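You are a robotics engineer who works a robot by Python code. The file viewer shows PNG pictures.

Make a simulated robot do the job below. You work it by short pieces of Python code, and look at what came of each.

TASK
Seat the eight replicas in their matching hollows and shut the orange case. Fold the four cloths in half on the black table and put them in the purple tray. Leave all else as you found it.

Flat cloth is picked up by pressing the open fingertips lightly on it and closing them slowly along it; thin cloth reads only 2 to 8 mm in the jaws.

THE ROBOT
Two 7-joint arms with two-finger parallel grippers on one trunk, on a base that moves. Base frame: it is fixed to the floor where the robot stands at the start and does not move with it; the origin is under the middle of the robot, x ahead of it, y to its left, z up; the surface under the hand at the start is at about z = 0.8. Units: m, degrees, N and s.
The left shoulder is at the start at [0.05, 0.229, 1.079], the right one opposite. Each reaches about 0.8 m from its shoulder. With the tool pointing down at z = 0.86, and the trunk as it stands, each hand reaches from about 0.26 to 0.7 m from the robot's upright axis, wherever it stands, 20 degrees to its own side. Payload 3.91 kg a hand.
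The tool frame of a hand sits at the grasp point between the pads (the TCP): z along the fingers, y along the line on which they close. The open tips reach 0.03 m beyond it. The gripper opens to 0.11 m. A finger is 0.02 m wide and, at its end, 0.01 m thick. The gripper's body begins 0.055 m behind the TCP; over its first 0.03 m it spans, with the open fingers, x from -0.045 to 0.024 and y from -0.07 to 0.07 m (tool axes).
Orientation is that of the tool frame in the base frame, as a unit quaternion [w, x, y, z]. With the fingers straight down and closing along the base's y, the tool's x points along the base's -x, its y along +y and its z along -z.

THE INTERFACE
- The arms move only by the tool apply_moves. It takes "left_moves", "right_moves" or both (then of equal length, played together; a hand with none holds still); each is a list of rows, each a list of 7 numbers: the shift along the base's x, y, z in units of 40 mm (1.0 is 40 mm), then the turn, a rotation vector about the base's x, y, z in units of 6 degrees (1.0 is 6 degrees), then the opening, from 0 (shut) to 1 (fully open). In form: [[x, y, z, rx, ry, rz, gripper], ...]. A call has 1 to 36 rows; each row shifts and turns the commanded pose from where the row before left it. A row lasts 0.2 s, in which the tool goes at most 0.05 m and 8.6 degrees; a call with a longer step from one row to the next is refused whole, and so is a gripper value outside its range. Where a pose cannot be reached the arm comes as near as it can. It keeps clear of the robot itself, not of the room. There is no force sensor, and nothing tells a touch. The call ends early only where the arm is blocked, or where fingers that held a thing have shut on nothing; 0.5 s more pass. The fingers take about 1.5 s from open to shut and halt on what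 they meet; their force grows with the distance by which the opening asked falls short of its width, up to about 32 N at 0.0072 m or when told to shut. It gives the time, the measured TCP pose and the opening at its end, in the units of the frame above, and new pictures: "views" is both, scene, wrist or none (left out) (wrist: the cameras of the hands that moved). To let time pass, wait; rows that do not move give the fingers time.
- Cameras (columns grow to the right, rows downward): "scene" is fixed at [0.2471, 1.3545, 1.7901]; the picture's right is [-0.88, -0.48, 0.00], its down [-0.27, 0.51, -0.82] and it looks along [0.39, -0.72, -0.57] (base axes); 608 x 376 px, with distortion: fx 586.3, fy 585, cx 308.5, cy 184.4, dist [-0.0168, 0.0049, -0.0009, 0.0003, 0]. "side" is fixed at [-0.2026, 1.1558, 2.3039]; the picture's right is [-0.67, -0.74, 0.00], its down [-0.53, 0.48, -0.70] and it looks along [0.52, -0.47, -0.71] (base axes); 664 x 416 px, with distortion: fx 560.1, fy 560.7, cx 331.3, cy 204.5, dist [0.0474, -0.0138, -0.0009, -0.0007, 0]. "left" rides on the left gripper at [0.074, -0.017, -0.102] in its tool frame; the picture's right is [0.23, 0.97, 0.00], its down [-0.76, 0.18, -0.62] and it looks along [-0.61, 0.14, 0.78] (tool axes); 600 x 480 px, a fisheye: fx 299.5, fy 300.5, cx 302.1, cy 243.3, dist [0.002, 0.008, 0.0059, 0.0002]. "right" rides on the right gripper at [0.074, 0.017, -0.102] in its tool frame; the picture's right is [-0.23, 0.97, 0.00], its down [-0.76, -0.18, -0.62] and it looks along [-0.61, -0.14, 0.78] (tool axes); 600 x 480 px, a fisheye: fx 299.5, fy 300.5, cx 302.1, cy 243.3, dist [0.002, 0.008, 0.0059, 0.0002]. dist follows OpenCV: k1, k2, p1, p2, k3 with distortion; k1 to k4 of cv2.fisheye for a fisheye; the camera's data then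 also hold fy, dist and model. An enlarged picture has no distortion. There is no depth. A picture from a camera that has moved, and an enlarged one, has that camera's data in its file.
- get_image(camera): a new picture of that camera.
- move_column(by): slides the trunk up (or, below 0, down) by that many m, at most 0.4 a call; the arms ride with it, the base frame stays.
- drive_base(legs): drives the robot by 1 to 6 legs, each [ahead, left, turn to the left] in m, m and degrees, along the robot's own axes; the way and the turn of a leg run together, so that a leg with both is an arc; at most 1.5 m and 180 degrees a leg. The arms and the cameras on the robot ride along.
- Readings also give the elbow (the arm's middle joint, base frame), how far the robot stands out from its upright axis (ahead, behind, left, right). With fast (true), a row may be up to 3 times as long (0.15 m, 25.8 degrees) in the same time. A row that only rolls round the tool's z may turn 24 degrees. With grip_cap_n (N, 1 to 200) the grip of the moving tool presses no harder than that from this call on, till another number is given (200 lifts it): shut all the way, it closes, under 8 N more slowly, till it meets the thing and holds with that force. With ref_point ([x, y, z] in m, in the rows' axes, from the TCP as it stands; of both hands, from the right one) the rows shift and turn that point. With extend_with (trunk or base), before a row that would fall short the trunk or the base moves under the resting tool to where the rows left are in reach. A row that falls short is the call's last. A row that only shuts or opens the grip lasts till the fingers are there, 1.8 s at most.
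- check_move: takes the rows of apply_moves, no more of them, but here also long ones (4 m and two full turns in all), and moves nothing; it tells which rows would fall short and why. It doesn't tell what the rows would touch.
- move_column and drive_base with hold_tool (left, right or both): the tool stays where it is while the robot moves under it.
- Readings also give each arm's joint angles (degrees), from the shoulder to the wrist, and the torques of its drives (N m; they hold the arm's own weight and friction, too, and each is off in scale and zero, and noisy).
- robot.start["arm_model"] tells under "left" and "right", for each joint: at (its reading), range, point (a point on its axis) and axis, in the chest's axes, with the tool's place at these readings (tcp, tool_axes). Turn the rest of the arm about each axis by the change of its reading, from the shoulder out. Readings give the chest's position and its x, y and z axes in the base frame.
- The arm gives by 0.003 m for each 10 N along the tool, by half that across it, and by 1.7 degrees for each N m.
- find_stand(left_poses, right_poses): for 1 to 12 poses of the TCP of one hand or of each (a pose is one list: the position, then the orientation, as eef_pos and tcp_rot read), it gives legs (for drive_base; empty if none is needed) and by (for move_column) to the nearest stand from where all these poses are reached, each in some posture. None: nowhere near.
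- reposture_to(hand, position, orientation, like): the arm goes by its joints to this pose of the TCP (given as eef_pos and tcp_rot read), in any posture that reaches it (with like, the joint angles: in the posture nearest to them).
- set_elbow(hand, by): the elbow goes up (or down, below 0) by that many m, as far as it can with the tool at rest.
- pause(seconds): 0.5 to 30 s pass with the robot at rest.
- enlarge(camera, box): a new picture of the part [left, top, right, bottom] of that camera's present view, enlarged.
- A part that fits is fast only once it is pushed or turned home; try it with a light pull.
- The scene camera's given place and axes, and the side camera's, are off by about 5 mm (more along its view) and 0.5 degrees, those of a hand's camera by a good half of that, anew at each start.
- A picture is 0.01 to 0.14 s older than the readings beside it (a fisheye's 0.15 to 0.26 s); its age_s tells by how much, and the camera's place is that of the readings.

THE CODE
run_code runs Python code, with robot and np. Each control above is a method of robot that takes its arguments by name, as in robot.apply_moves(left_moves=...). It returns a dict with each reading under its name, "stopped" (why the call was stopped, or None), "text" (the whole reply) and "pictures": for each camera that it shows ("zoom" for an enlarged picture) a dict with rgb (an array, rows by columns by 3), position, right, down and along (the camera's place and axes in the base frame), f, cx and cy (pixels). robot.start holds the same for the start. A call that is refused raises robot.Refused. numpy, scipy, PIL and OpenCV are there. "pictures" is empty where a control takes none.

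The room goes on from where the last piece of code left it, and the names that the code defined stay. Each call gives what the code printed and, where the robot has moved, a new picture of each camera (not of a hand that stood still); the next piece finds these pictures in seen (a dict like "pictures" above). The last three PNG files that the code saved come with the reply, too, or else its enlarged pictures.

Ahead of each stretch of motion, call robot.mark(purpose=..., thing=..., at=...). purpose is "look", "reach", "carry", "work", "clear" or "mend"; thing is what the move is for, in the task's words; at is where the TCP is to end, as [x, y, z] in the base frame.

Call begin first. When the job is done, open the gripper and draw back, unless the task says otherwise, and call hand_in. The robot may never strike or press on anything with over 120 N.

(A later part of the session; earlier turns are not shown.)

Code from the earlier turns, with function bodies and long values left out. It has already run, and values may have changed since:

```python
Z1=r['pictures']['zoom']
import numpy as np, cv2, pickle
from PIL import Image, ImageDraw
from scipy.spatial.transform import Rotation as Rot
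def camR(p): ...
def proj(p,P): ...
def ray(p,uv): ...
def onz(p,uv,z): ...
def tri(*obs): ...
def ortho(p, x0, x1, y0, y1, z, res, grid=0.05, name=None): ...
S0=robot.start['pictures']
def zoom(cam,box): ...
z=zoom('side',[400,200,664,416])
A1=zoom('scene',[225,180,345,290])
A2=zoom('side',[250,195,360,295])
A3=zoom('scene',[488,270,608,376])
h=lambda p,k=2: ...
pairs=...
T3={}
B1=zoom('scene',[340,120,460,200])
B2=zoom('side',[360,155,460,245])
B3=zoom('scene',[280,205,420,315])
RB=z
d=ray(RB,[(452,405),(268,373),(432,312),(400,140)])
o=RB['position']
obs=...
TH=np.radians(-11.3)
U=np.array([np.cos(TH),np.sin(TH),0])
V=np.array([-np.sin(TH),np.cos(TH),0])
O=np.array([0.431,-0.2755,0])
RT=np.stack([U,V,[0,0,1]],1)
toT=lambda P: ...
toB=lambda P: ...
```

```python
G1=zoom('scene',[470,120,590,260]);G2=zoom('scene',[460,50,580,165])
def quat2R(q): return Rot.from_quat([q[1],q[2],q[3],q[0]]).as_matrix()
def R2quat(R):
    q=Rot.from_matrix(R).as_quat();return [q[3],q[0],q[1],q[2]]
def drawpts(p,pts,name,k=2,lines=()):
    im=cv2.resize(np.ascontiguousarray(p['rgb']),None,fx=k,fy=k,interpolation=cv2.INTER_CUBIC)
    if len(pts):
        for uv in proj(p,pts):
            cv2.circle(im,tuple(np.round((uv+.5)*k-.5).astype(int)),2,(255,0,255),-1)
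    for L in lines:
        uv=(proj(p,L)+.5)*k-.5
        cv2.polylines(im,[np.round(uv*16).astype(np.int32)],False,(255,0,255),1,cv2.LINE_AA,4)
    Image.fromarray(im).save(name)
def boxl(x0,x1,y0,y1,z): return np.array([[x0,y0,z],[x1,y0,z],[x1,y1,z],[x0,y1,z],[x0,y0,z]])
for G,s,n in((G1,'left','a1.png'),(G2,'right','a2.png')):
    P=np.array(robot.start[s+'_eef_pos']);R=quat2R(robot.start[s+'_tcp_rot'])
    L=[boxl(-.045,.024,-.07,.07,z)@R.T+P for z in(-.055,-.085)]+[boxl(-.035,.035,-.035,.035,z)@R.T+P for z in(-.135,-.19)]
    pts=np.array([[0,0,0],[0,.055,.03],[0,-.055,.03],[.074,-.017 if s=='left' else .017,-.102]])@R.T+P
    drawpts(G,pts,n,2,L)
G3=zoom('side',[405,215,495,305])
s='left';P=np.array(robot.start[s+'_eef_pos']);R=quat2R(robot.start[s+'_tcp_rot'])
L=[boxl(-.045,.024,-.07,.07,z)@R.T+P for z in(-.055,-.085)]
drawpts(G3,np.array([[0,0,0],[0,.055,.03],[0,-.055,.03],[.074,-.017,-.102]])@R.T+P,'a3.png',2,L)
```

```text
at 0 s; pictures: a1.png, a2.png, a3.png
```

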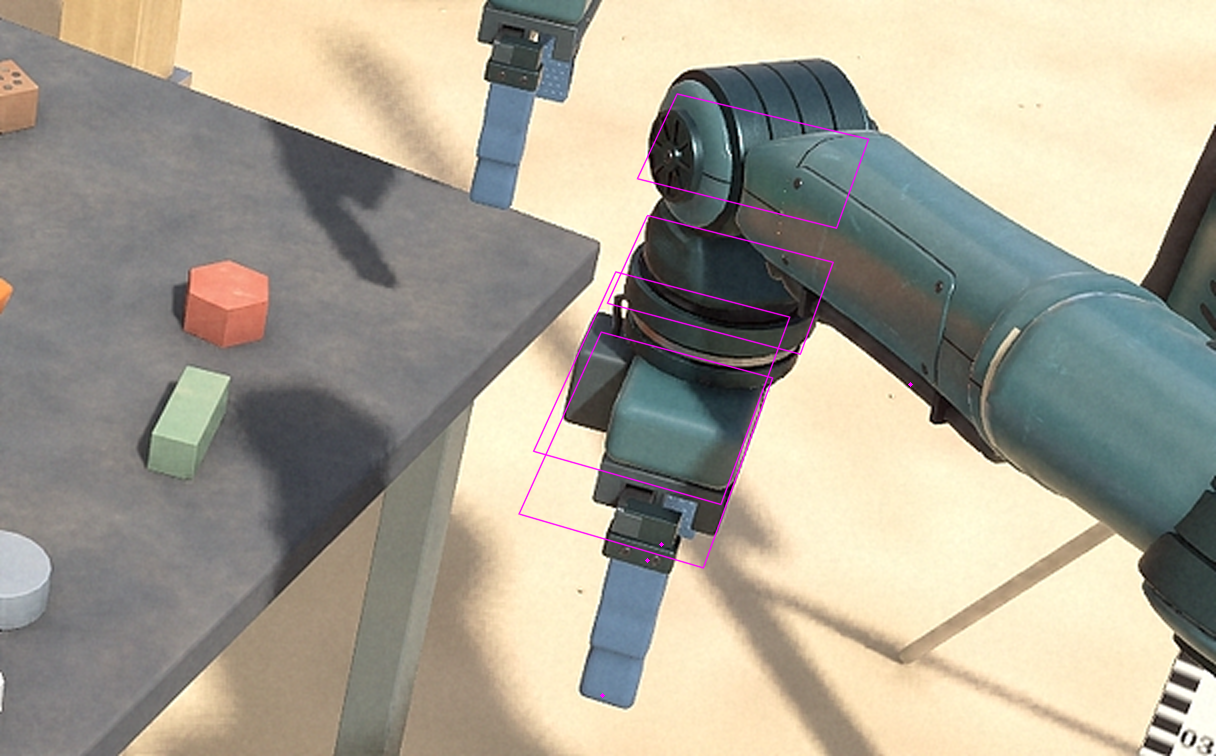

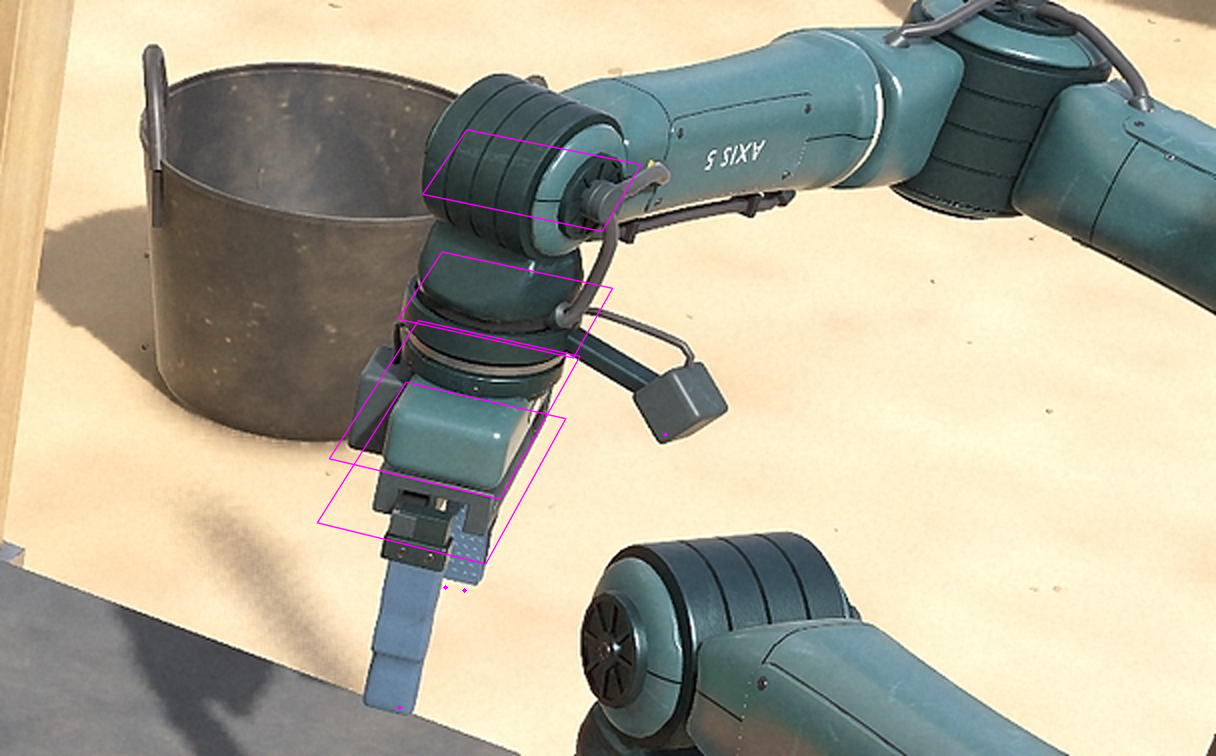

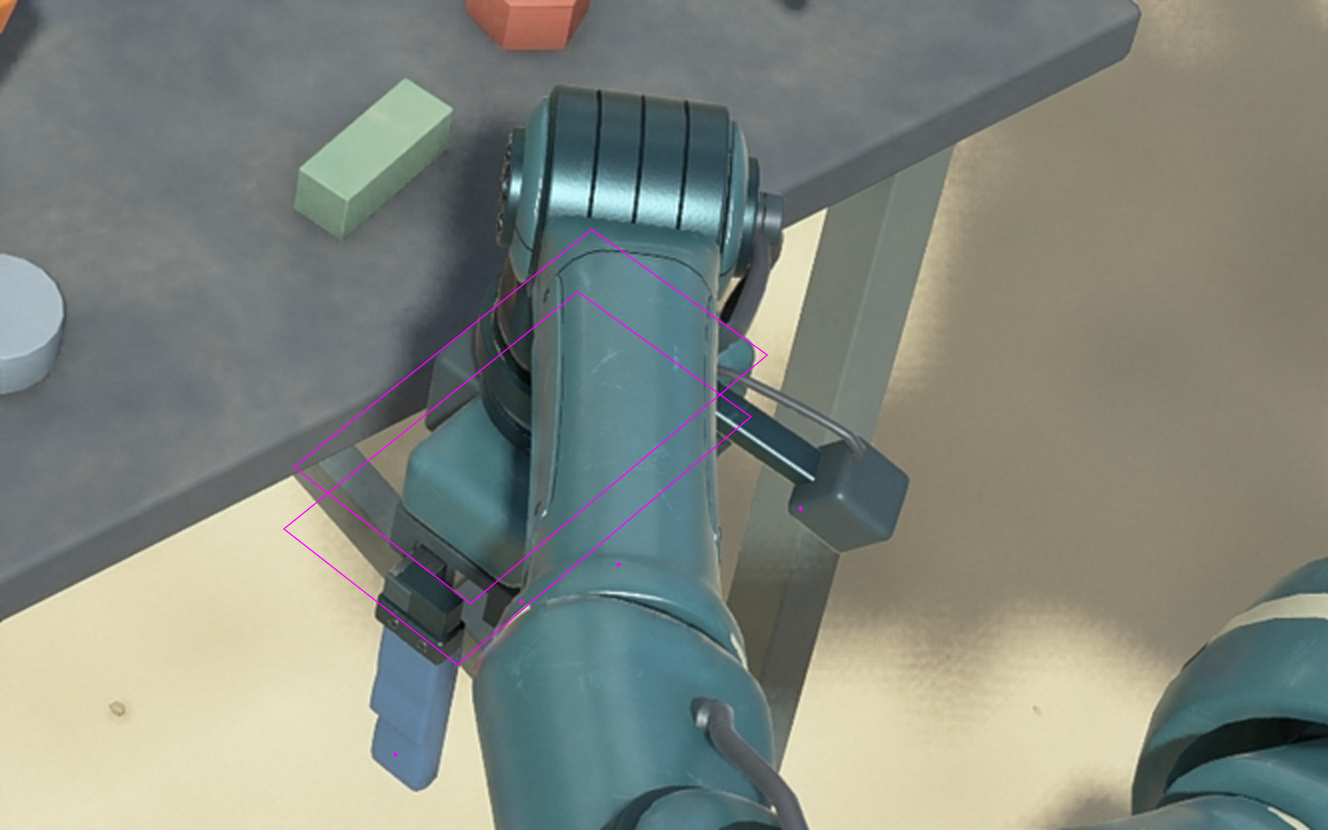

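```python
from scipy.optimize import least_squares
from scipy.spatial.transform import Slerp
AM=robot.start['arm_model'];ST={k:v for k,v in robot.start.items() if k not in('pictures',)}
def upd(r):
    ST.update({k:v for k,v in r.items() if k!='pictures'});return r
def pose(s): return np.array(ST[s+'_eef_pos'],float),quat2R(ST[s+'_tcp_rot'])
def fk(s,q):
    m=AM[s];R=np.eye(3);t=np.zeros(3);pts=[]
    for i in range(7):
        a=np.array(m['axis'][i]);p=np.array(m['point'][i]);pts.append(R@p+t)
        Ri=Rot.from_rotvec(a/np.linalg.norm(a)*np.radians(q[i]-m['at'][i])).as_matrix()
        t=R@(p-Ri@p)+t;R=R@Ri
    return R@np.array(m['tcp'])+t,R@np.array(m['tool_axes']).T,np.array(pts)
def ik(s,P,R,chest,hd,q0=None):
    Rc=Rot.from_euler('z',hd,degrees=True).as_matrix();Pc=Rc.T@(P-chest);Rl=Rc.T@R
    q0=np.array(AM[s]['at'] if q0 is None else q0,float);lo,hi=np.array(AM[s]['range']).T
    def f(q):
        p,r,_=fk(s,q);return np.r_[(p-Pc)*1000,Rot.from_matrix(r@Rl.T).as_rotvec()*200,(q-q0)*0.003]
    o=least_squares(f,np.clip(q0,lo+1,hi-1),bounds=(lo,hi));p,r,pts=fk(s,o.x)
    return o.x,np.linalg.norm(o.fun[:6]),pts@Rc.T+chest
def RTool(psi,beta=0.,gam=0.):
    # psi: side of the camera (table frame); beta: lean of the hand toward the camera's side; gam: lean toward tool +y
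    c,s=np.cos(np.radians(psi)),np.sin(np.radians(psi));x=np.array([c,s,0]);z=np.array([0,0,-1.]);y=np.cross(z,x)
    R=np.stack([x,y,z],1)
    return RT@R@Rot.from_euler('y',-beta,degrees=True).as_matrix()@Rot.from_euler('x',gam,degrees=True).as_matrix()
print(RTool(180,30).round(2))
def show():
    for s in('left','right'):
        P,R=pose(s);Rt=RT.T@R
        print(s,'T',toT(P),'psi %.1f'%np.degrees(np.arctan2(Rt[0,1],-Rt[1,1])),'z',Rt[:,2].round(3),'open',ST[s+'_opening'],'q',ST[s+'_joint angles'],'elb',toT(ST[s+'_elbow']).round(3))
    b=ST['robot x, y, heading'];print('base',b,toT([b[0],b[1],0])[:2],'chest',ST['chest position'],'t',ST['time_s'],'stopped',ST['stopped'])
chest=toB([-0.23,0.58,1.21]);hd=3.7
for s,n,g,psi,be in [('right','brown',(.34,.108,.81),149,0),('right','sq',(.31,.53,.83),90,0),('right','hex',(.122,.215,.81),119,0),('right','n62',(.237,.62,.83),90,0),('right','dom',(.327,.317,.81),148,0),('right','n79',(.237,.79,.83),90,0),('right','n79hi',(.237,.79,1.03),90,0),('right','green',(.085,.32,.81),78,0),('right','grey',(.091,.495,.81),180,20),('right','oval',(.065,.582,.81),195,15),('right','ovh',(.31,.62,.83),90,15),('right','ovhi',(.065,.582,1.03),150,15),
  ('left','yel',(.135,.747,.815),180,45),('left','yel2',(.05,.747,.815),180,0),('left','trap',(.125,.83,.81),171,35),('left','trh',(.31,.79,.83),180,0),('left','trhi',(.31,.79,1.03),180,0)]:
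    R=RTool(psi,be);P=toB(g)-R[:,2]*0.025
    q,e,pts=ik(s,P,R,chest,hd);print(s,n,q.round(0),round(e,2),'elbow',toT(pts[3]).round(2),'wrist',toT(pts[5]).round(2))
print(toB([-0.23,0.58,0]))
```

```text
[[-0.85  0.2   0.49]
 [ 0.17  0.98 -0.1 ]
 [-0.5   0.   -0.87]]
right brown [  65.   68.  -91.   53.  -83.   65. -150.] 0.0 elbow [0.07 0.13 1.15] wrist [0.34 0.11 1.03]
right sq [  69.   35.  -88.   81. -106.   78.  -27.] 0.0 elbow [0.16 0.28 1.11] wrist [0.31 0.53 1.05]
right hex [  72.   97. -113.  119. -111.   53.  -76.] 0.0 elbow [-0.06  0.07  1.21] wrist [0.12 0.22 1.03]
right n62 [  65.   25.  -86.   88. -112.   83.  -11.] 0.0 elbow [0.16 0.33 1.09] wrist [0.24 0.62 1.05]
right dom [  69.   60.  -94.   81.  -97.   66. -110.] 0.0 elbow [0.1  0.16 1.15] wrist [0.33 0.32 1.03]
right n79 [  71.  -10.  -92.   47. -105.   78.  -17.] 0.0 elbow [0.13 0.52 1.11] wrist [0.24 0.79 1.05]
right n79hi [ 93.  -6. -87.  58. -89.  94. -11.] 0.0 elbow [0.16 0.5  1.23] wrist [0.24 0.79 1.25]
right green [  62.   86. -107.  132. -126.   60.   -6.] 0.0 elbow [-0.01  0.08  1.19] wrist [0.09 0.32 1.03]
right grey [  55.   46. -106.  135. -155.   88.  -67.] 0.0 elbow [0.11 0.22 1.07] wrist [0.02 0.5  1.01]
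right oval [  59.   30. -105.  128. -145.   88.  -75.] 0.0 elbow [0.14 0.3  1.06] wrist [0.01 0.57 1.02]
right ovh [  73.    9.  -94.   57. -107.   89.  -24.] 0.0 elbow [0.17 0.42 1.12] wrist [0.31 0.68 1.04]
right ovhi [ 97.  20. -89. 134. -89. 102. -22.] 0.0 elbow [0.19 0.36 1.25] wrist [0.02 0.61 1.24]
left yel [ -66.  147.   28.  132. -164.   38.  -59.] 118.99 elbow [-0.04  1.03  1.3 ] wrist [0.01 0.84 1.07]
left yel2 [ -66.  147.   33.  130. -106.   33. -101.] 90.03 elbow [-0.04  1.03  1.3 ] wrist [0.02 0.84 1.08]
left trap [ -66.  147.   21.  126. -164.   29.  -67.] 62.82 elbow [-0.04  1.04  1.3 ] wrist [0.02 0.88 1.05]
left trh [ -66.  147.   40.  102.  -77.   30. -138.] 165.68 elbow [-0.04  1.03  1.3 ] wrist [0.16 0.9  1.12]
left trhi [ -66.  147.   64.   93.  -71.   60. -142.] 94.59 elbow [-0.04  1.03  1.31] wrist [0.2  0.86 1.25]
[0.3191 0.3383 0.    ]
at 0 s; pictures: none, as the robot has not moved
```

```python
robot.mark(purpose='reach',thing='the replicas and the orange case',at=[0.79,0.23,1.08])
upd(robot.move_column(by=0.13));show()
def leg_to(x,y,hd):
    bx,by,bh=ST['robot x, y, heading'];a=np.radians(bh);d=np.array([x-bx,y-by]);t=(hd-bh+180)%360-180
    l=np.array([[np.cos(a),np.sin(a)],[-np.sin(a),np.cos(a)]])@d;w=np.radians(t)
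    if abs(w)>1e-4:
        M=np.array([[np.sin(w),np.cos(w)-1],[1-np.cos(w),np.sin(w)]])/w;l=np.linalg.solve(M,l)
    return [float(l[0]),float(l[1]),float(t)]
lg=leg_to(0.319,0.338,3.7);print(lg)
r=upd(robot.drive_base(legs=[lg]));show();print(r['text'])
```

```text
left T [-0.2121  0.5128  1.1181] psi -168.2 z [ 0.001  0.006 -1.   ] open 0.1099 q [-22.6, 119.8, 35.4, 130.2, -63.2, 79.8, -127.0] elb [-0.447  0.693  1.353]
right T [0.0037 0.1387 1.0792] psi -169.0 z [ 0.003 -0.004 -1.   ] open 0.1099 q [93.8, 36.2, -84.0, 99.3, -85.8, 97.9, -116.2] elb [-0.094 -0.142  1.228]
base [-0.0014, 0.0004, 0.1] [-0.4781  0.1858] chest [-0.0001, 0.0, 1.2082] t 2.2 stopped None
[0.3314715596071324, 0.3268452349793347, 3.5999999999999943]
left T [0.009  0.9336 1.1187] psi -164.2 z [ 0.002  0.007 -1.   ] open 0.1099 q [-22.6, 119.8, 35.5, 130.1, -63.1, 79.9, -127.1] elb [-0.239  1.097  1.354]
right T [0.2506 0.576  1.0803] psi -165.0 z [ 0.003 -0.003 -1.   ] open 0.1099 q [93.9, 36.2, -83.9, 99.3, -85.7, 97.9, -116.2] elb [0.173 0.289 1.228]
base [0.3179, 0.3441, 4.1] [-0.2323  0.5854] chest [0.3189, 0.3472, 1.2083] t 5.9 stopped None
time_s: 5.9
left_eef_pos: [0.6228, 0.6382, 1.1187]
left_tcp_rot: [0.002, -0.039, 0.999, 0.003]
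left_opening: 0.1099
left_joint angles: [-22.6, 119.8, 35.5, 130.1, -63.1, 79.9, -127.1]
left_joint torques: [6.07, 5.77, 5.13, -2.6, 0.02, 0.02, 0.0]
left_elbow: [0.4119, 0.8472, 1.3539]
right_eef_pos: [0.7896, 0.2402, 1.0803]
right_tcp_rot: [0.001, -0.032, 0.999, -0.002]
right_opening: 0.1099
right_joint angles: [93.9, 36.2, -83.9, 99.3, -85.7, 97.9, -116.2]
right_joint torques: [13.11, 0.46, 6.21, -0.36, -0.04, -0.02, -0.08]
right_elbow: [0.6569, -0.026, 1.228]
trunk travel left (down, up): [-0.428, 0.075]
robot x, y, heading: [0.3179, 0.3441, 4.1]
stands out: [0.51, 0.3, 0.57, 0.46]
chest position: [0.3189, 0.3472, 1.2083]
chest axes: [[0.9975, 0.0707, 0.0001], [-0.0707, 0.9975, -0.0002], [-0.0001, 0.0001, 1.0]]
at 6 s; pictures: scene, right, left, side
```

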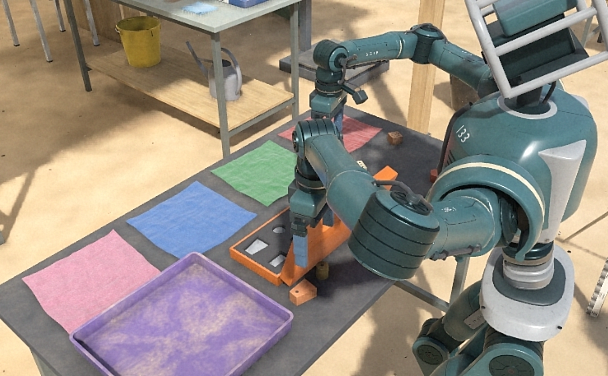

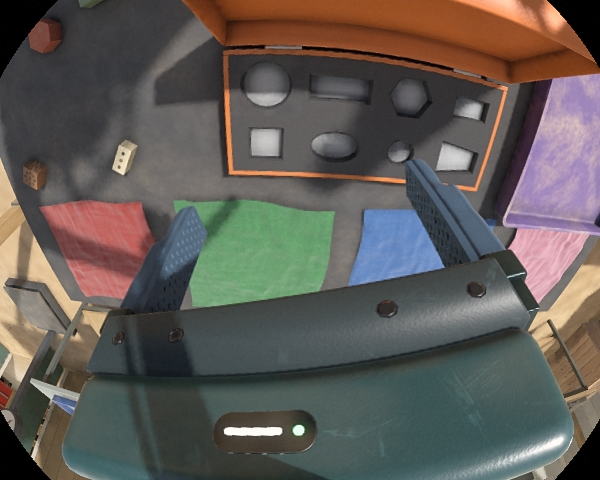

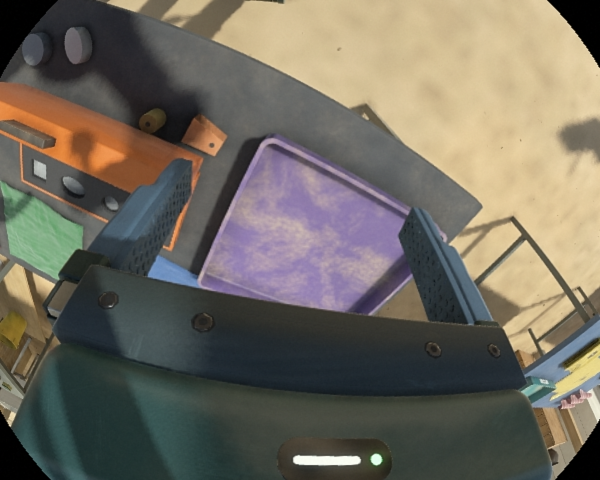

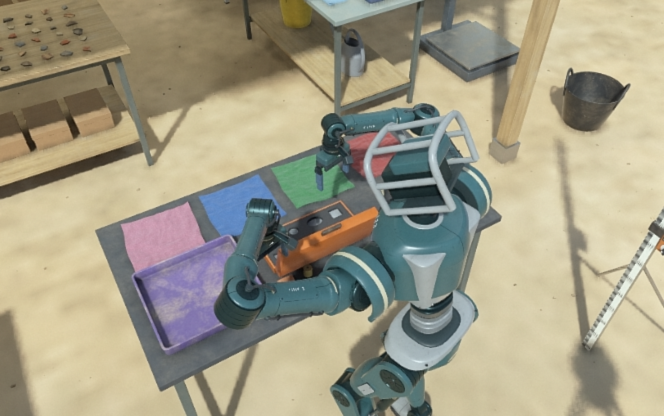

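```python
V1=dict(seen)
def orthoT(p,u0,u1,v0,v1,z,res,name=None,grid=0.02,gain=1.0,lines=()):
    W=int(round((v1-v0)/res));H=int(round((u1-u0)/res))
    vs=v1-(np.arange(W)+.5)*res;us=u1-(np.arange(H)+.5)*res
    Vv,Uu=np.meshgrid(vs,us);P=toB(np.stack([Uu.ravel(),Vv.ravel(),np.full(Uu.size,z)],1))
    ps=p if isinstance(p,list) else [p];im=np.zeros((H,W,3),np.uint8)
    for p in ps:
        uv=proj(p,P).astype(np.float32);hh,ww=p['rgb'].shape[:2]
        a=cv2.remap(np.ascontiguousarray(p['rgb']),uv[:,0].reshape(H,W),uv[:,1].reshape(H,W),cv2.INTER_CUBIC)
        ok=((uv[:,0]>1)&(uv[:,0]<ww-2)&(uv[:,1]>1)&(uv[:,1]<hh-2)&(((P-p['position'])@p['along']>0)|(p.get('model')=='fisheye'))).reshape(H,W);im[ok]=a[ok]
    if gain!=1: im=(255*(im/255.)**(1/gain)).astype(np.uint8)
    im=np.ascontiguousarray(im)
    if grid:
        for u in np.arange(np.ceil(u0/grid)*grid,u1,grid):
            r=int((u1-u)/res);cv2.putText(im,'%.2f'%u,(2,r+4),0,.35,(255,255,0),1)
            for v in np.arange(np.ceil(v0/grid)*grid,v1,grid): cv2.circle(im,(int((v1-v)/res),r),1,(255,255,0),-1)
        for v in np.arange(np.ceil(v0/grid)*grid,v1,grid): cv2.putText(im,'%.2f'%v,(int((v1-v)/res)-14,12),0,.35,(255,255,0),1)
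    for L in lines:
        L=np.asarray(L);xy=np.stack([(v1-L[:,1])/res-.5,(u1-L[:,0])/res-.5],1)
        cv2.polylines(im,[np.round(xy*16).astype(np.int32)],True,(255,0,255),1,cv2.LINE_AA,4)
    if name: Image.fromarray(im).save(name)
    return im
C1=zoom('right',[210,30,390,190]);C2=zoom('right',[360,50,520,200]);C3=zoom('right',[10,110,150,215])
print({k:(v if k!='rgb' else v.shape) for k,v in C1.items()})
def sv(p,n,k=2,gain=1.0):
    im=cv2.resize(np.ascontiguousarray(p['rgb']),None,fx=k,fy=k,interpolation=cv2.INTER_CUBIC)
    Image.fromarray((255*(im/255.)**(1/gain)).astype(np.uint8)).save(n)
orthoT([V1['right'],C1,C2],0.17,0.38,0.46,0.87,0.821,0.0003,'a1.png',gain=1.5)
sv(C1,'a2.png',2,1.5);sv(C2,'a3.png',2,1.5)
```

```text
{'position': array([0.7154, 0.2533, 1.1828]), 'right': array([ 0.163 ,  0.9866, -0.0027]), 'down': array([ 0.7701, -0.1255,  0.6254]), 'along': array([ 0.6168, -0.104 , -0.7803]), 'f': 798.4, 'cx': 307.3, 'cy': 726.1, 'age_s': 0.228, 'rgb': (600, 600, 3)}
at 6 s; pictures: a1.png, a2.png, a3.png
```

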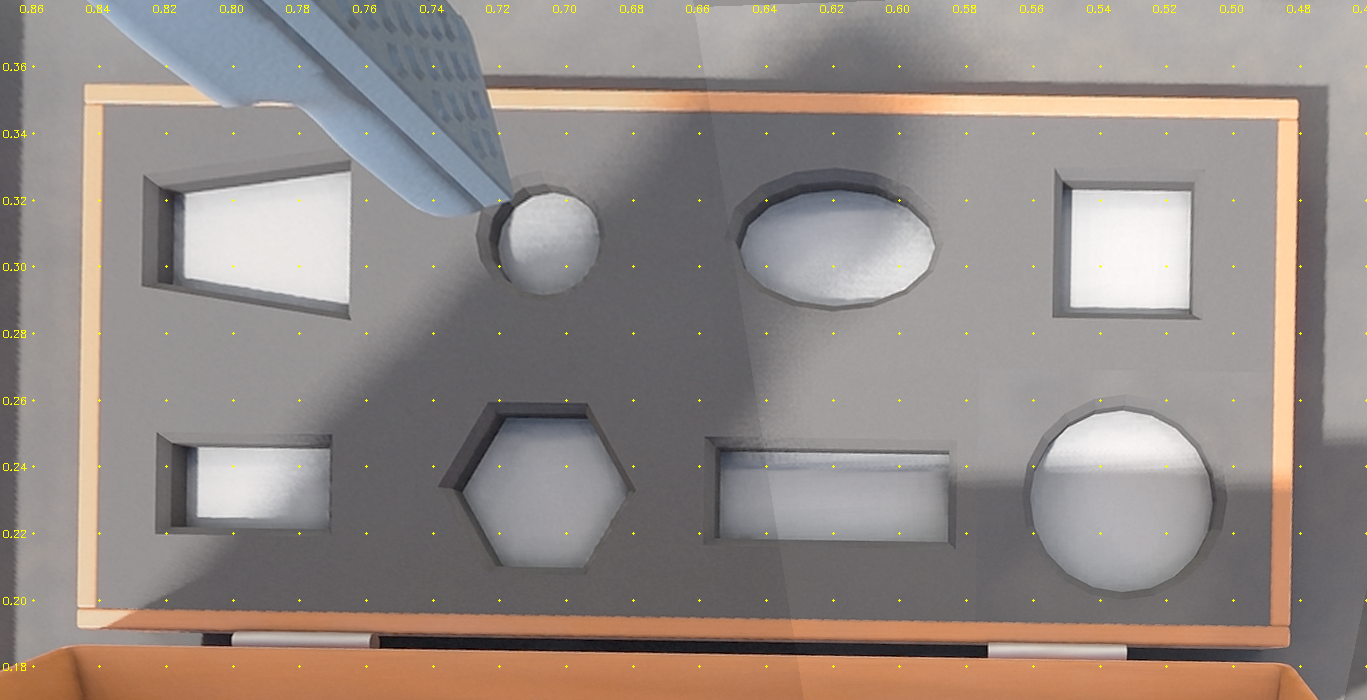

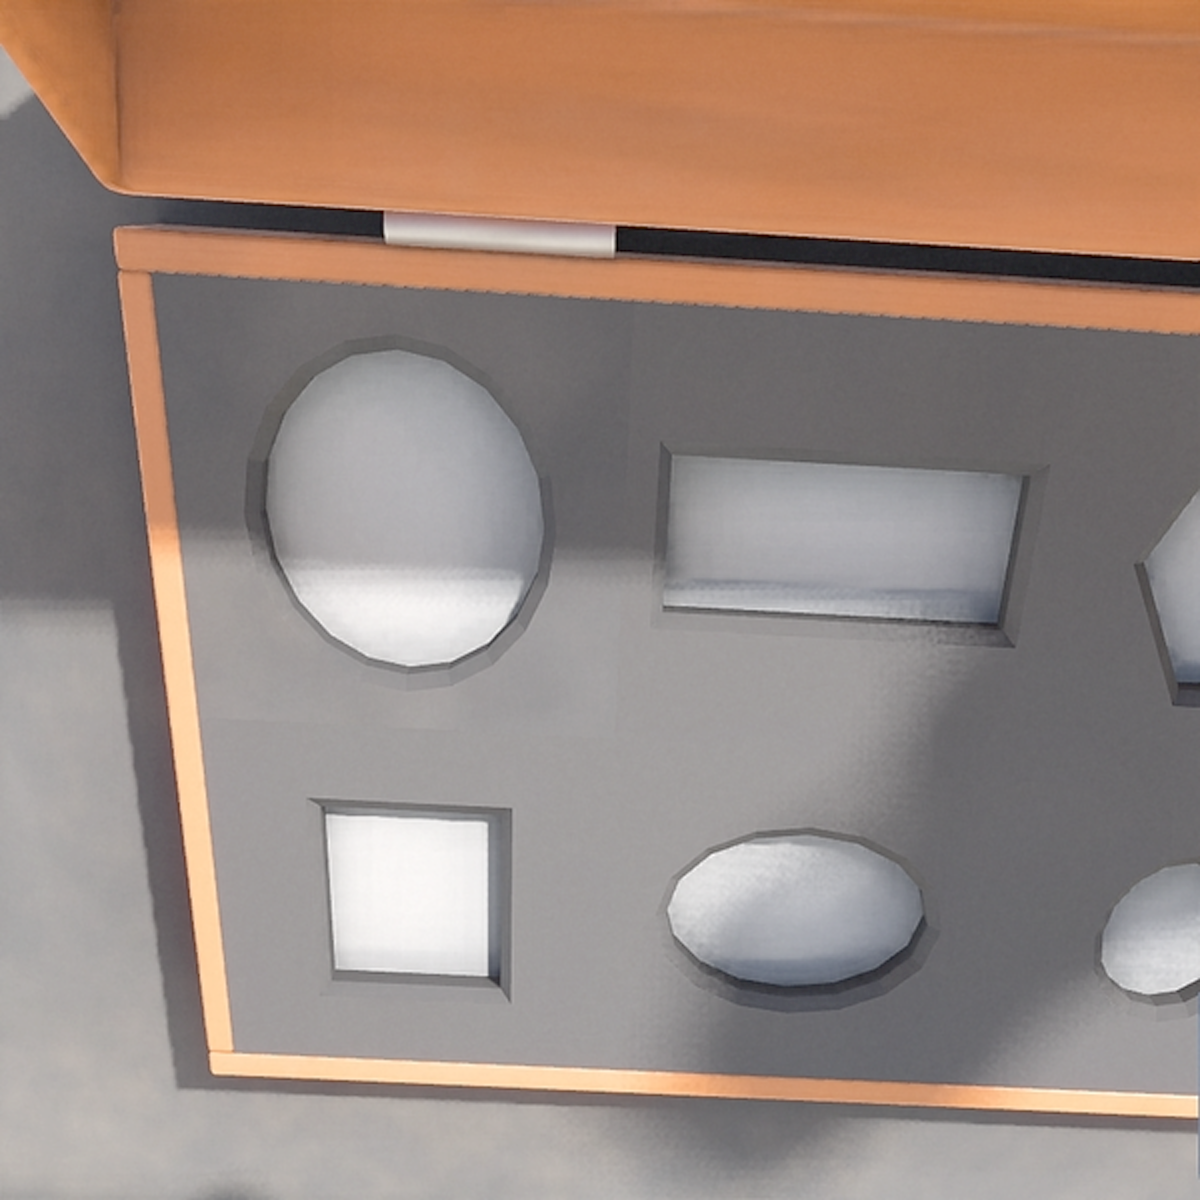

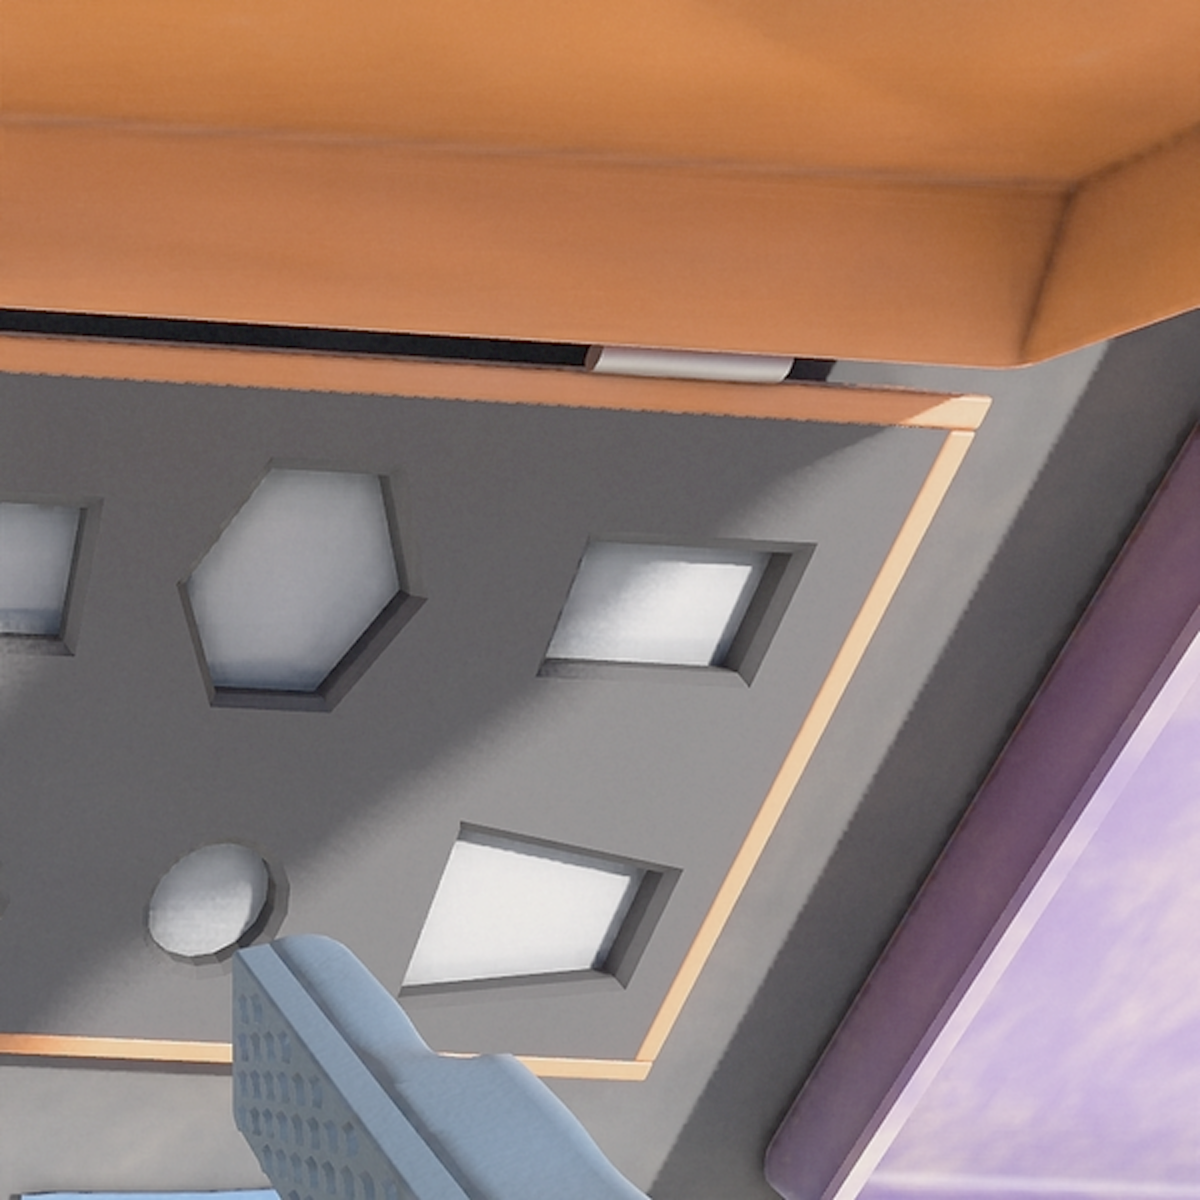

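```python
def fingl(s,w=None,P=None,R=None):
    if P is None: P,R=pose(s)
    w=ST[s+'_opening'] if w is None else w
    return [np.array([[.01,y,-.03],[.01,y,.03],[-.01,y,.03],[-.01,y,-.03]])@R.T+P for y in(-w/2,w/2)]
F={}
ims=[]
for s,b in(('right',[135,195,225,285]),('right',[385,150,475,240]),('left',[125,150,215,240]),('left',[380,195,470,285])):
    f=zoom(s,b);F[len(F)]=(s,f,pose(s),ST[s+'_opening']);drawpts(f,[],'t.png',1,fingl(s));ims.append(np.array(Image.open('t.png')));print(f['f'],f['rgb'].shape)
Image.fromarray(np.vstack([np.hstack(ims[:2]),np.hstack(ims[2:])])).save('a1.png')
L1=zoom('left',[130,95,240,180]);L2=zoom('left',[10,15,110,85]);C4=zoom('right',[15,0,110,70])
sv(C3,'a2.png',2,1.3);sv(L1,'a3.png',2,1.3)
```

```text
1639.8 (600, 600, 3)
1536.6 (600, 600, 3)
1514.1 (600, 600, 3)
1637.8 (600, 600, 3)
at 6 s; pictures: a1.png, a2.png, a3.png
```

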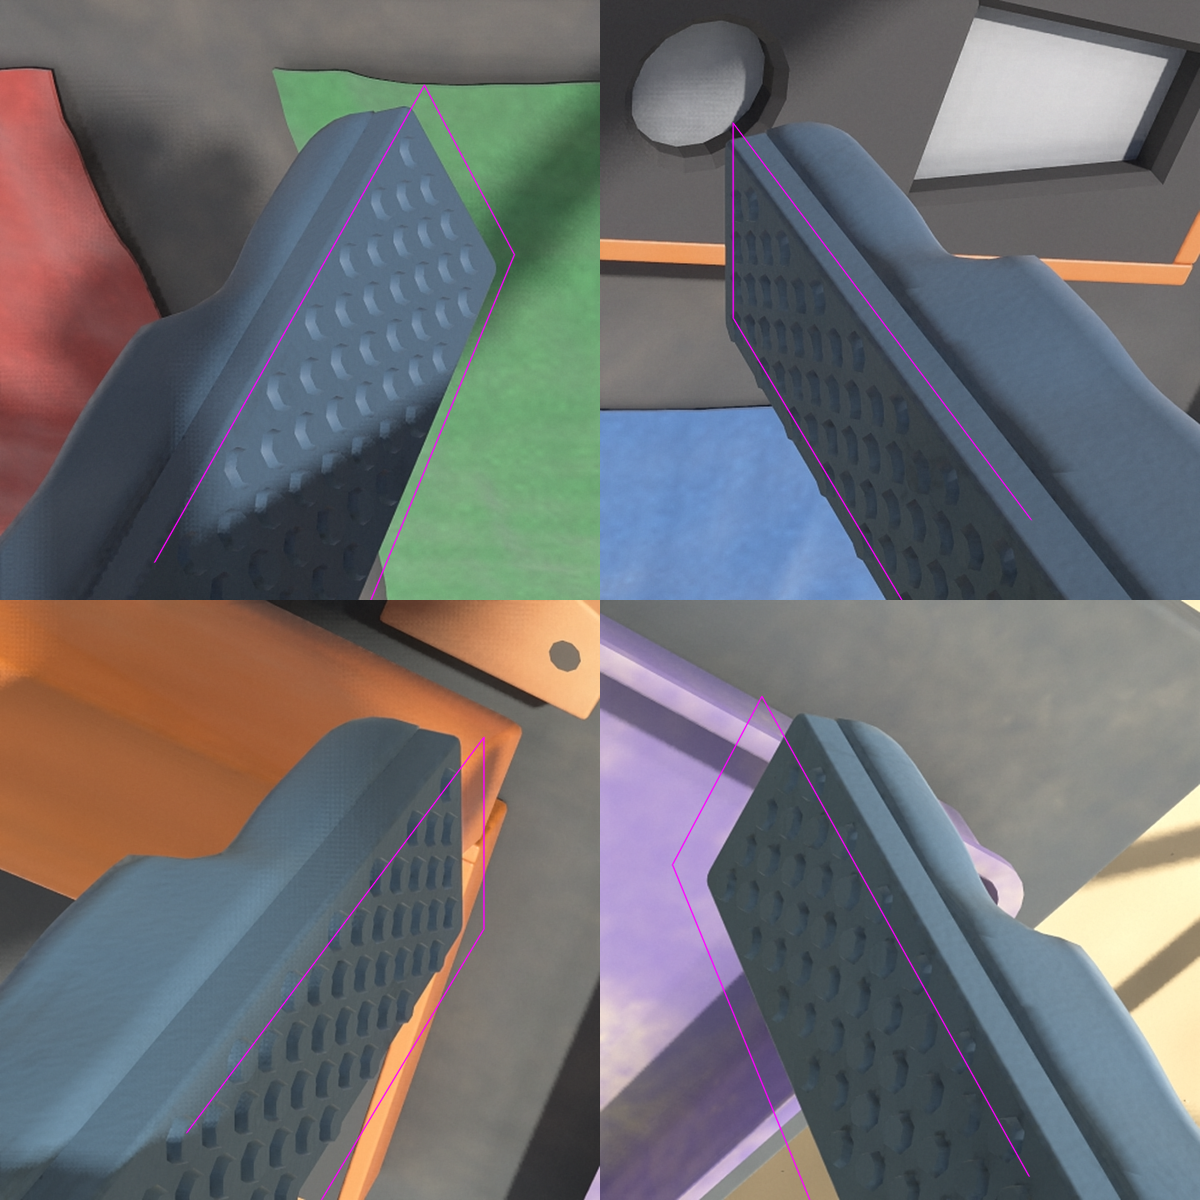

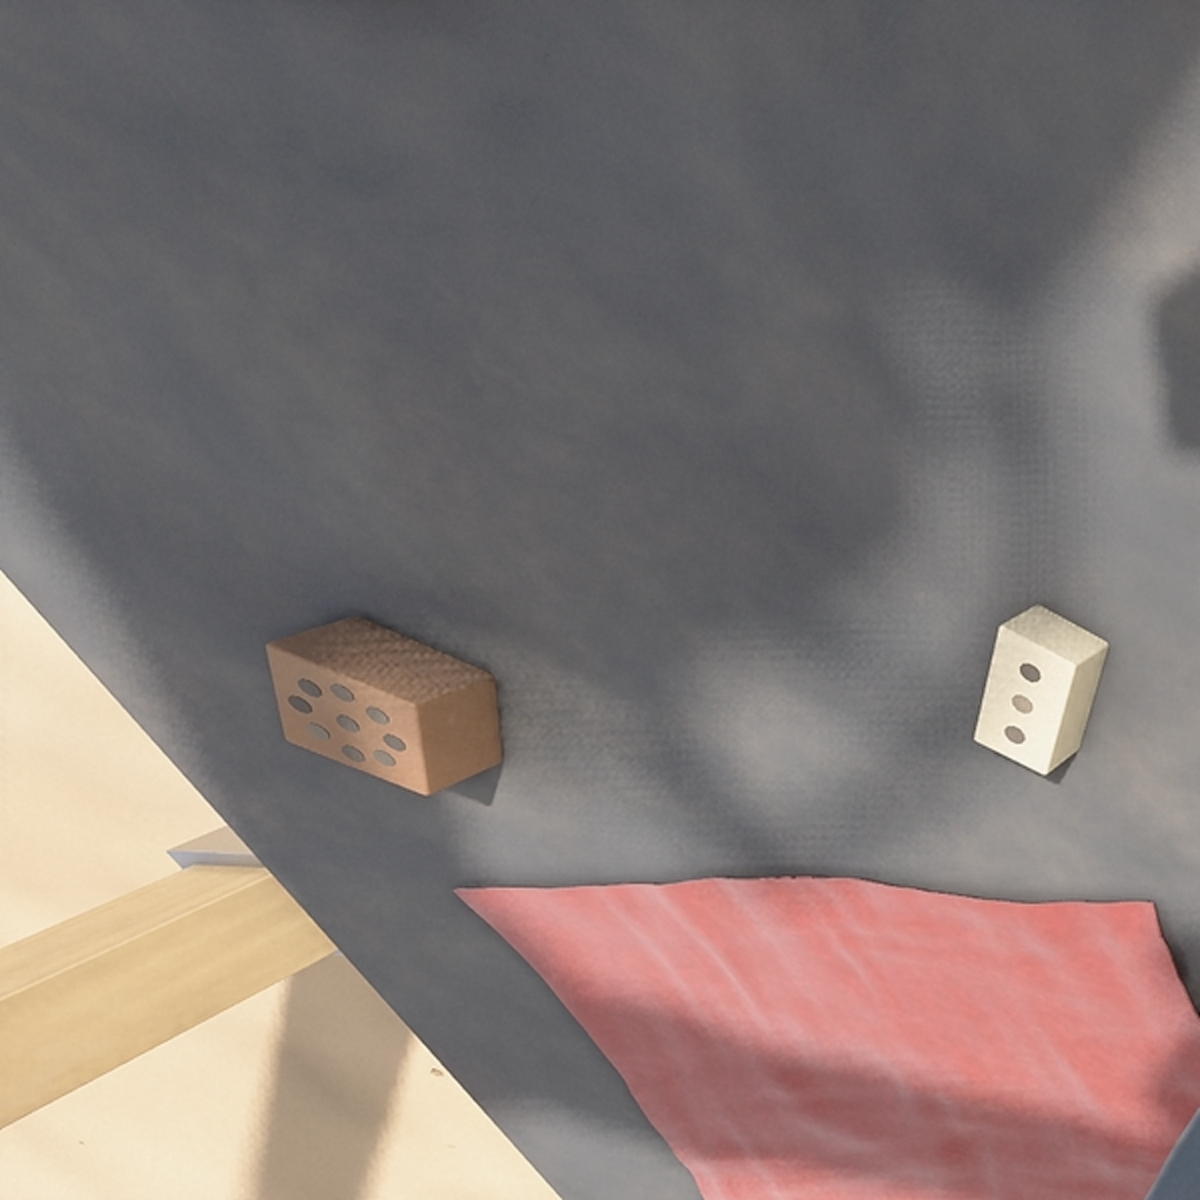

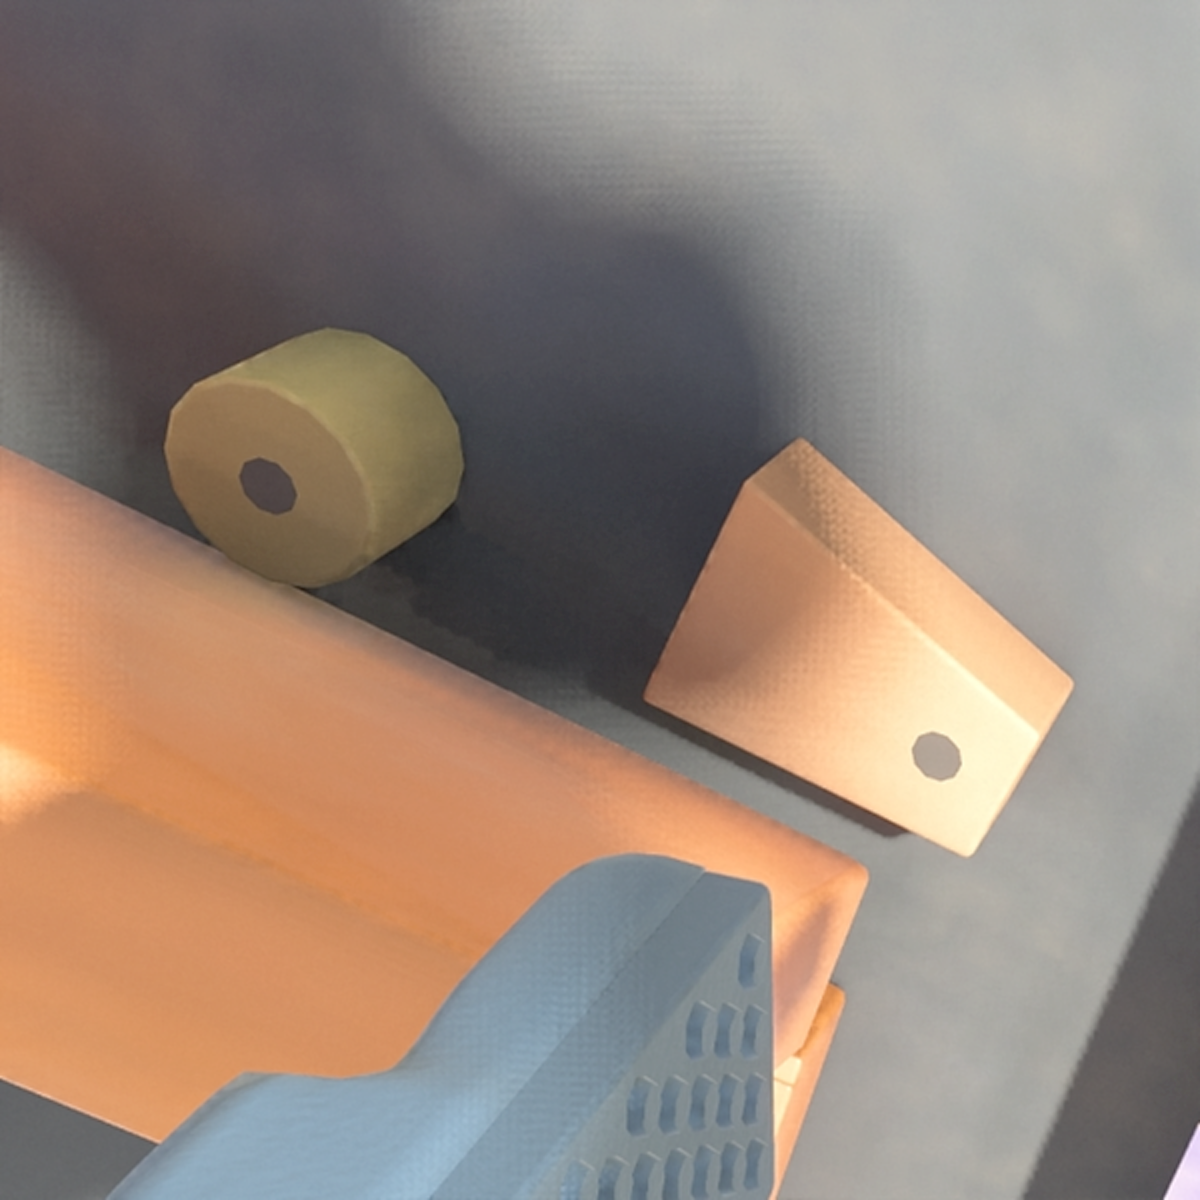

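```python
def corr(p,d):
    q=dict(p);Rr=Rot.from_rotvec(d[3:]).as_matrix();q['position']=np.asarray(p['position'])+d[:3]
    for k in('right','down','along'): q[k]=Rr@np.asarray(p[k])
    return q
OB=[]
for n,(a,b) in pairs.items():
    if n in('hnd1','hnd2','lidL','lidL2','lidbot','trapc'): continue
    OB+=[(n,'scene',A1,h(a)),(n,'side',A2,h(b))]
for n,ob in obs.items():
    if n in('lidR','lidR2','ov','gy'): continue
    OB+=[(n,'scene',ob[0][0],h(ob[0][1])),(n,'side',ob[1][0],h(ob[1][1]))]
for n,a in dict(c_nearR=(115,228),c_farR=(209,1075)).items(): OB.append((n,'r1',C1,h(a)))
for n,a in dict(c_nearL=(992,397),c_farL=(647,1080)).items(): OB.append((n,'r1',C2,h(a)))
for n,a in dict(br2=(267,644),br3=(417,703),br0=(427,797),br1=(286,740),br2b=(357,617),br3b=(494,673),do2=(1000,626),do3=(1073,663),do0=(1045,776),do1=(975,739),do2b=(1038,604),do3b=(1110,644),redc=(453,889),redd=(1154,902)).items(): OB.append((n,'r1',C3,h(a)))
for n,a in dict(yel=(268,486),tp1=(747,482),tp0=(643,697),tp3=(970,857),tp2=(1038,736),tp1b=(802,437),tp2b=(1075,683)).items(): OB.append((n,'l1',L1,h(a)))
T3['c_nearR']=toB([0.187,0.483,0.821])
names=sorted({o[0] for o in OB});views=['scene','side','r1','l1']
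groups=[[n for n in names if n.endswith('b') or n.endswith('_bot')],['c_nearR','c_farR','c_farL','c_nearL']]+[[n for n in names if n.startswith(k) and not n.endswith('b')] for k in('br','do','hx','tp','gr0')]
def f(x):
    D=x[:24].reshape(4,6);X=dict(zip(names,x[24:].reshape(-1,3)));r=[]
    for n,v,p,uv in OB: r+=list((proj(corr(p,D[views.index(v)]),X[n])[0]-uv)/0.7)
    for i,v in enumerate(views):
        r+=list(D[i,:3]/(0.005 if i<2 else 0.003))+list(D[i,3:]/np.radians(0.4 if i<2 else 0.3))
    for g in groups:
        zz=np.array([X[n][2] for n in g]);r+=list((zz-zz.mean())/0.0002)
    for n in names:
        if n.endswith('b') and n[:-1] in X: r+=list((X[n]-X[n[:-1]])[:2]/0.0003)
    return np.array(r)
o=least_squares(f,np.r_[np.zeros(24),np.ravel([T3[n] for n in names])],loss='soft_l1',x_scale=0.001)
DD=dict(zip(views,o.x[:24].reshape(4,6)));X3=dict(zip(names,o.x[24:].reshape(-1,3)))
print(np.sqrt(np.mean(o.fun[:2*len(OB)]**2)))
for v in views: print(v,DD[v][:3]*1000,np.degrees(DD[v][3:]))
for n in names: print(n,toT(X3[n]))
def sides(ns): return [round(np.linalg.norm(X3[a]-X3[b])*1000,1) for a,b in zip(ns,ns[1:]+ns[:1])]
for k,n in(('br',4),('do',4),('hx',6),('tp',4)): print(k,sides([k+str(i) for i in range(n)]))
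print(sides(['c_nearR','c_farR','c_farL','c_nearL']))
```

```text
0.5170754379927234
scene [ 3.2353 -2.7745  1.2156] [ 0.1754  0.0105 -0.2884]
side [-1.3384  1.2515  1.7204] [ 0.0715 -0.1365 -0.0812]
r1 [0.1657 1.9194 0.076 ] [0.2186 0.1587 0.4063]
l1 [-0.6959 -1.2841 -1.1661] [-0.3885 -0.0077 -0.0287]
blue [0.41   0.6804 0.8033]
br0 [0.358  0.1189 0.8271]
br1 [0.3402 0.0881 0.8271]
br2 [0.3095 0.1062 0.8271]
br2b [0.3095 0.1062 0.8004]
br3 [0.3268 0.1375 0.8271]
br3b [0.3267 0.1374 0.8004]
c_farL [0.348  0.8445 0.8282]
c_farL_bot [0.3476 0.8447 0.8004]
c_farR [0.3457 0.4863 0.8281]
c_nearL [0.1879 0.8452 0.828 ]
c_nearL_bot [0.1883 0.8452 0.8004]
c_nearR [0.185  0.4886 0.8281]
do0 [0.3457 0.319  0.8212]
do1 [0.334  0.301  0.8212]
do2 [0.297  0.3243 0.8211]
do2b [0.2969 0.3243 0.8004]
do3 [0.3082 0.3427 0.8211]
do3b [0.3084 0.3428 0.8004]
gr0 [0.098  0.2979 0.8234]
gr1 [0.0753 0.2922 0.8238]
green [0.416  0.635  0.8016]
hx0 [0.1415 0.218  0.8252]
hx1 [0.1291 0.1971 0.8252]
hx2 [0.1046 0.198  0.8252]
hx3 [0.0928 0.2195 0.8252]
hx3b [0.0927 0.2195 0.8004]
hx4 [0.1055 0.2404 0.8252]
hx4b [0.1054 0.2403 0.8004]
hx5 [0.1301 0.2399 0.8252]
redc [0.4045 0.078  0.8079]
redd [0.4028 0.3267 0.8033]
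sq_floor [0.3193 0.5188 0.8225]
tp0 [0.1383 0.8062 0.827 ]
tp1 [0.0978 0.8125 0.8271]
tp1b [0.0977 0.8127 0.8004]
tp2 [0.1134 0.8639 0.8271]
tp2b [0.1134 0.8642 0.8004]
tp3 [0.1384 0.8605 0.827 ]
tr_floor [0.3257 0.7677 0.8208]
yel [0.1302 0.7514 0.8346]
br [np.float64(35.6), np.float64(35.6), np.float64(35.7), np.float64(36.4)]
do [np.float64(21.5), np.float64(43.8), np.float64(21.6), np.float64(44.4)]
hx [np.float64(24.4), np.float64(24.4), np.float64(24.6), np.float64(24.4), np.float64(24.6), np.float64(24.7)]
tp [np.float64(40.9), np.float64(53.7), np.float64(25.2), np.float64(54.3)]
[np.float64(160.7), np.float64(358.3), np.float64(160.1), np.float64(356.6)]
at 6 s; pictures: none, as the robot has not moved
```

```python
ZT=0.8004;ZF=0.828
def rot2(a):
    a=np.radians(a);return np.array([[np.cos(a),-np.sin(a)],[np.sin(a),np.cos(a)]])
def ell(a,b,n=48): t=np.arange(n)*2*np.pi/n;return np.stack([b*np.cos(t),a*np.sin(t)],1)
def rect(du,dv): return np.array([[du,dv],[-du,dv],[-du,-dv],[du,-dv]])/2
# outlines in the pose of the hollow (u,v), with heights
SH={'brown':(rect(.0357,.0357),.0267),'domino':(rect(.0215,.044),.0208),'green':(rect(.0234,.066),.0232),
'hex':(np.array([[np.cos(t),np.sin(t)] for t in np.radians(np.arange(30,390,60))])*.0245,.0248),
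'trap':(np.array([[.0126,.0267],[-.0126,.0267],[-.0205,-.0267],[.0205,-.0267]]),.0267),
'yellow':(ell(.0138,.0138),.0342),'grey':(ell(.0255,.0255),.021),'oval':(ell(.0285,.017),.025)}
CASE=np.array([0.26665,0.66615,-0.47])
HO={'brown':(.0375,-.13),'oval':(.0375,-.0433),'yellow':(.0375,.0433),'trap':(.0375,.13),'grey':(-.0375,-.13),'green':(-.0375,-.0433),'hex':(-.0375,.0433),'domino':(-.0375,.13)}
def place(xy,c): return np.asarray(xy)@rot2(c[2]).T+c[:2]
cc=lambda p,v:corr(p,DD[v])
L=[place(rect(.1604,.3574),CASE)]+[place(SH[k][0]+HO[k],CASE) for k in HO]
orthoT([cc(p,'r1') for p in(V1['right'],C1,C2)],0.17,0.37,0.47,0.87,ZF,0.0003,'a1.png',gain=1.5,lines=L,grid=0.01*0)
im1=orthoT([cc(S0['side'],'side'),cc(A2,'side'),cc(B2,'side')],0.02,0.16,0.26,0.64,ZT+.023,0.0003,gain=1.2)
im2=orthoT([cc(S0['scene'],'scene'),cc(Z1,'scene'),cc(B3,'scene')],0.02,0.16,0.26,0.64,ZT+.023,0.0003,gain=1.2)
im3=orthoT([cc(V1['left'],'l1'),cc(L2,'l1')],0.02,0.16,0.26,0.64,ZT+.023,0.0003,gain=1.5)
Image.fromarray(np.vstack([im1,im2,im3])).save('a2.png')
```

```text
at 6 s; pictures: a1.png, a2.png
```

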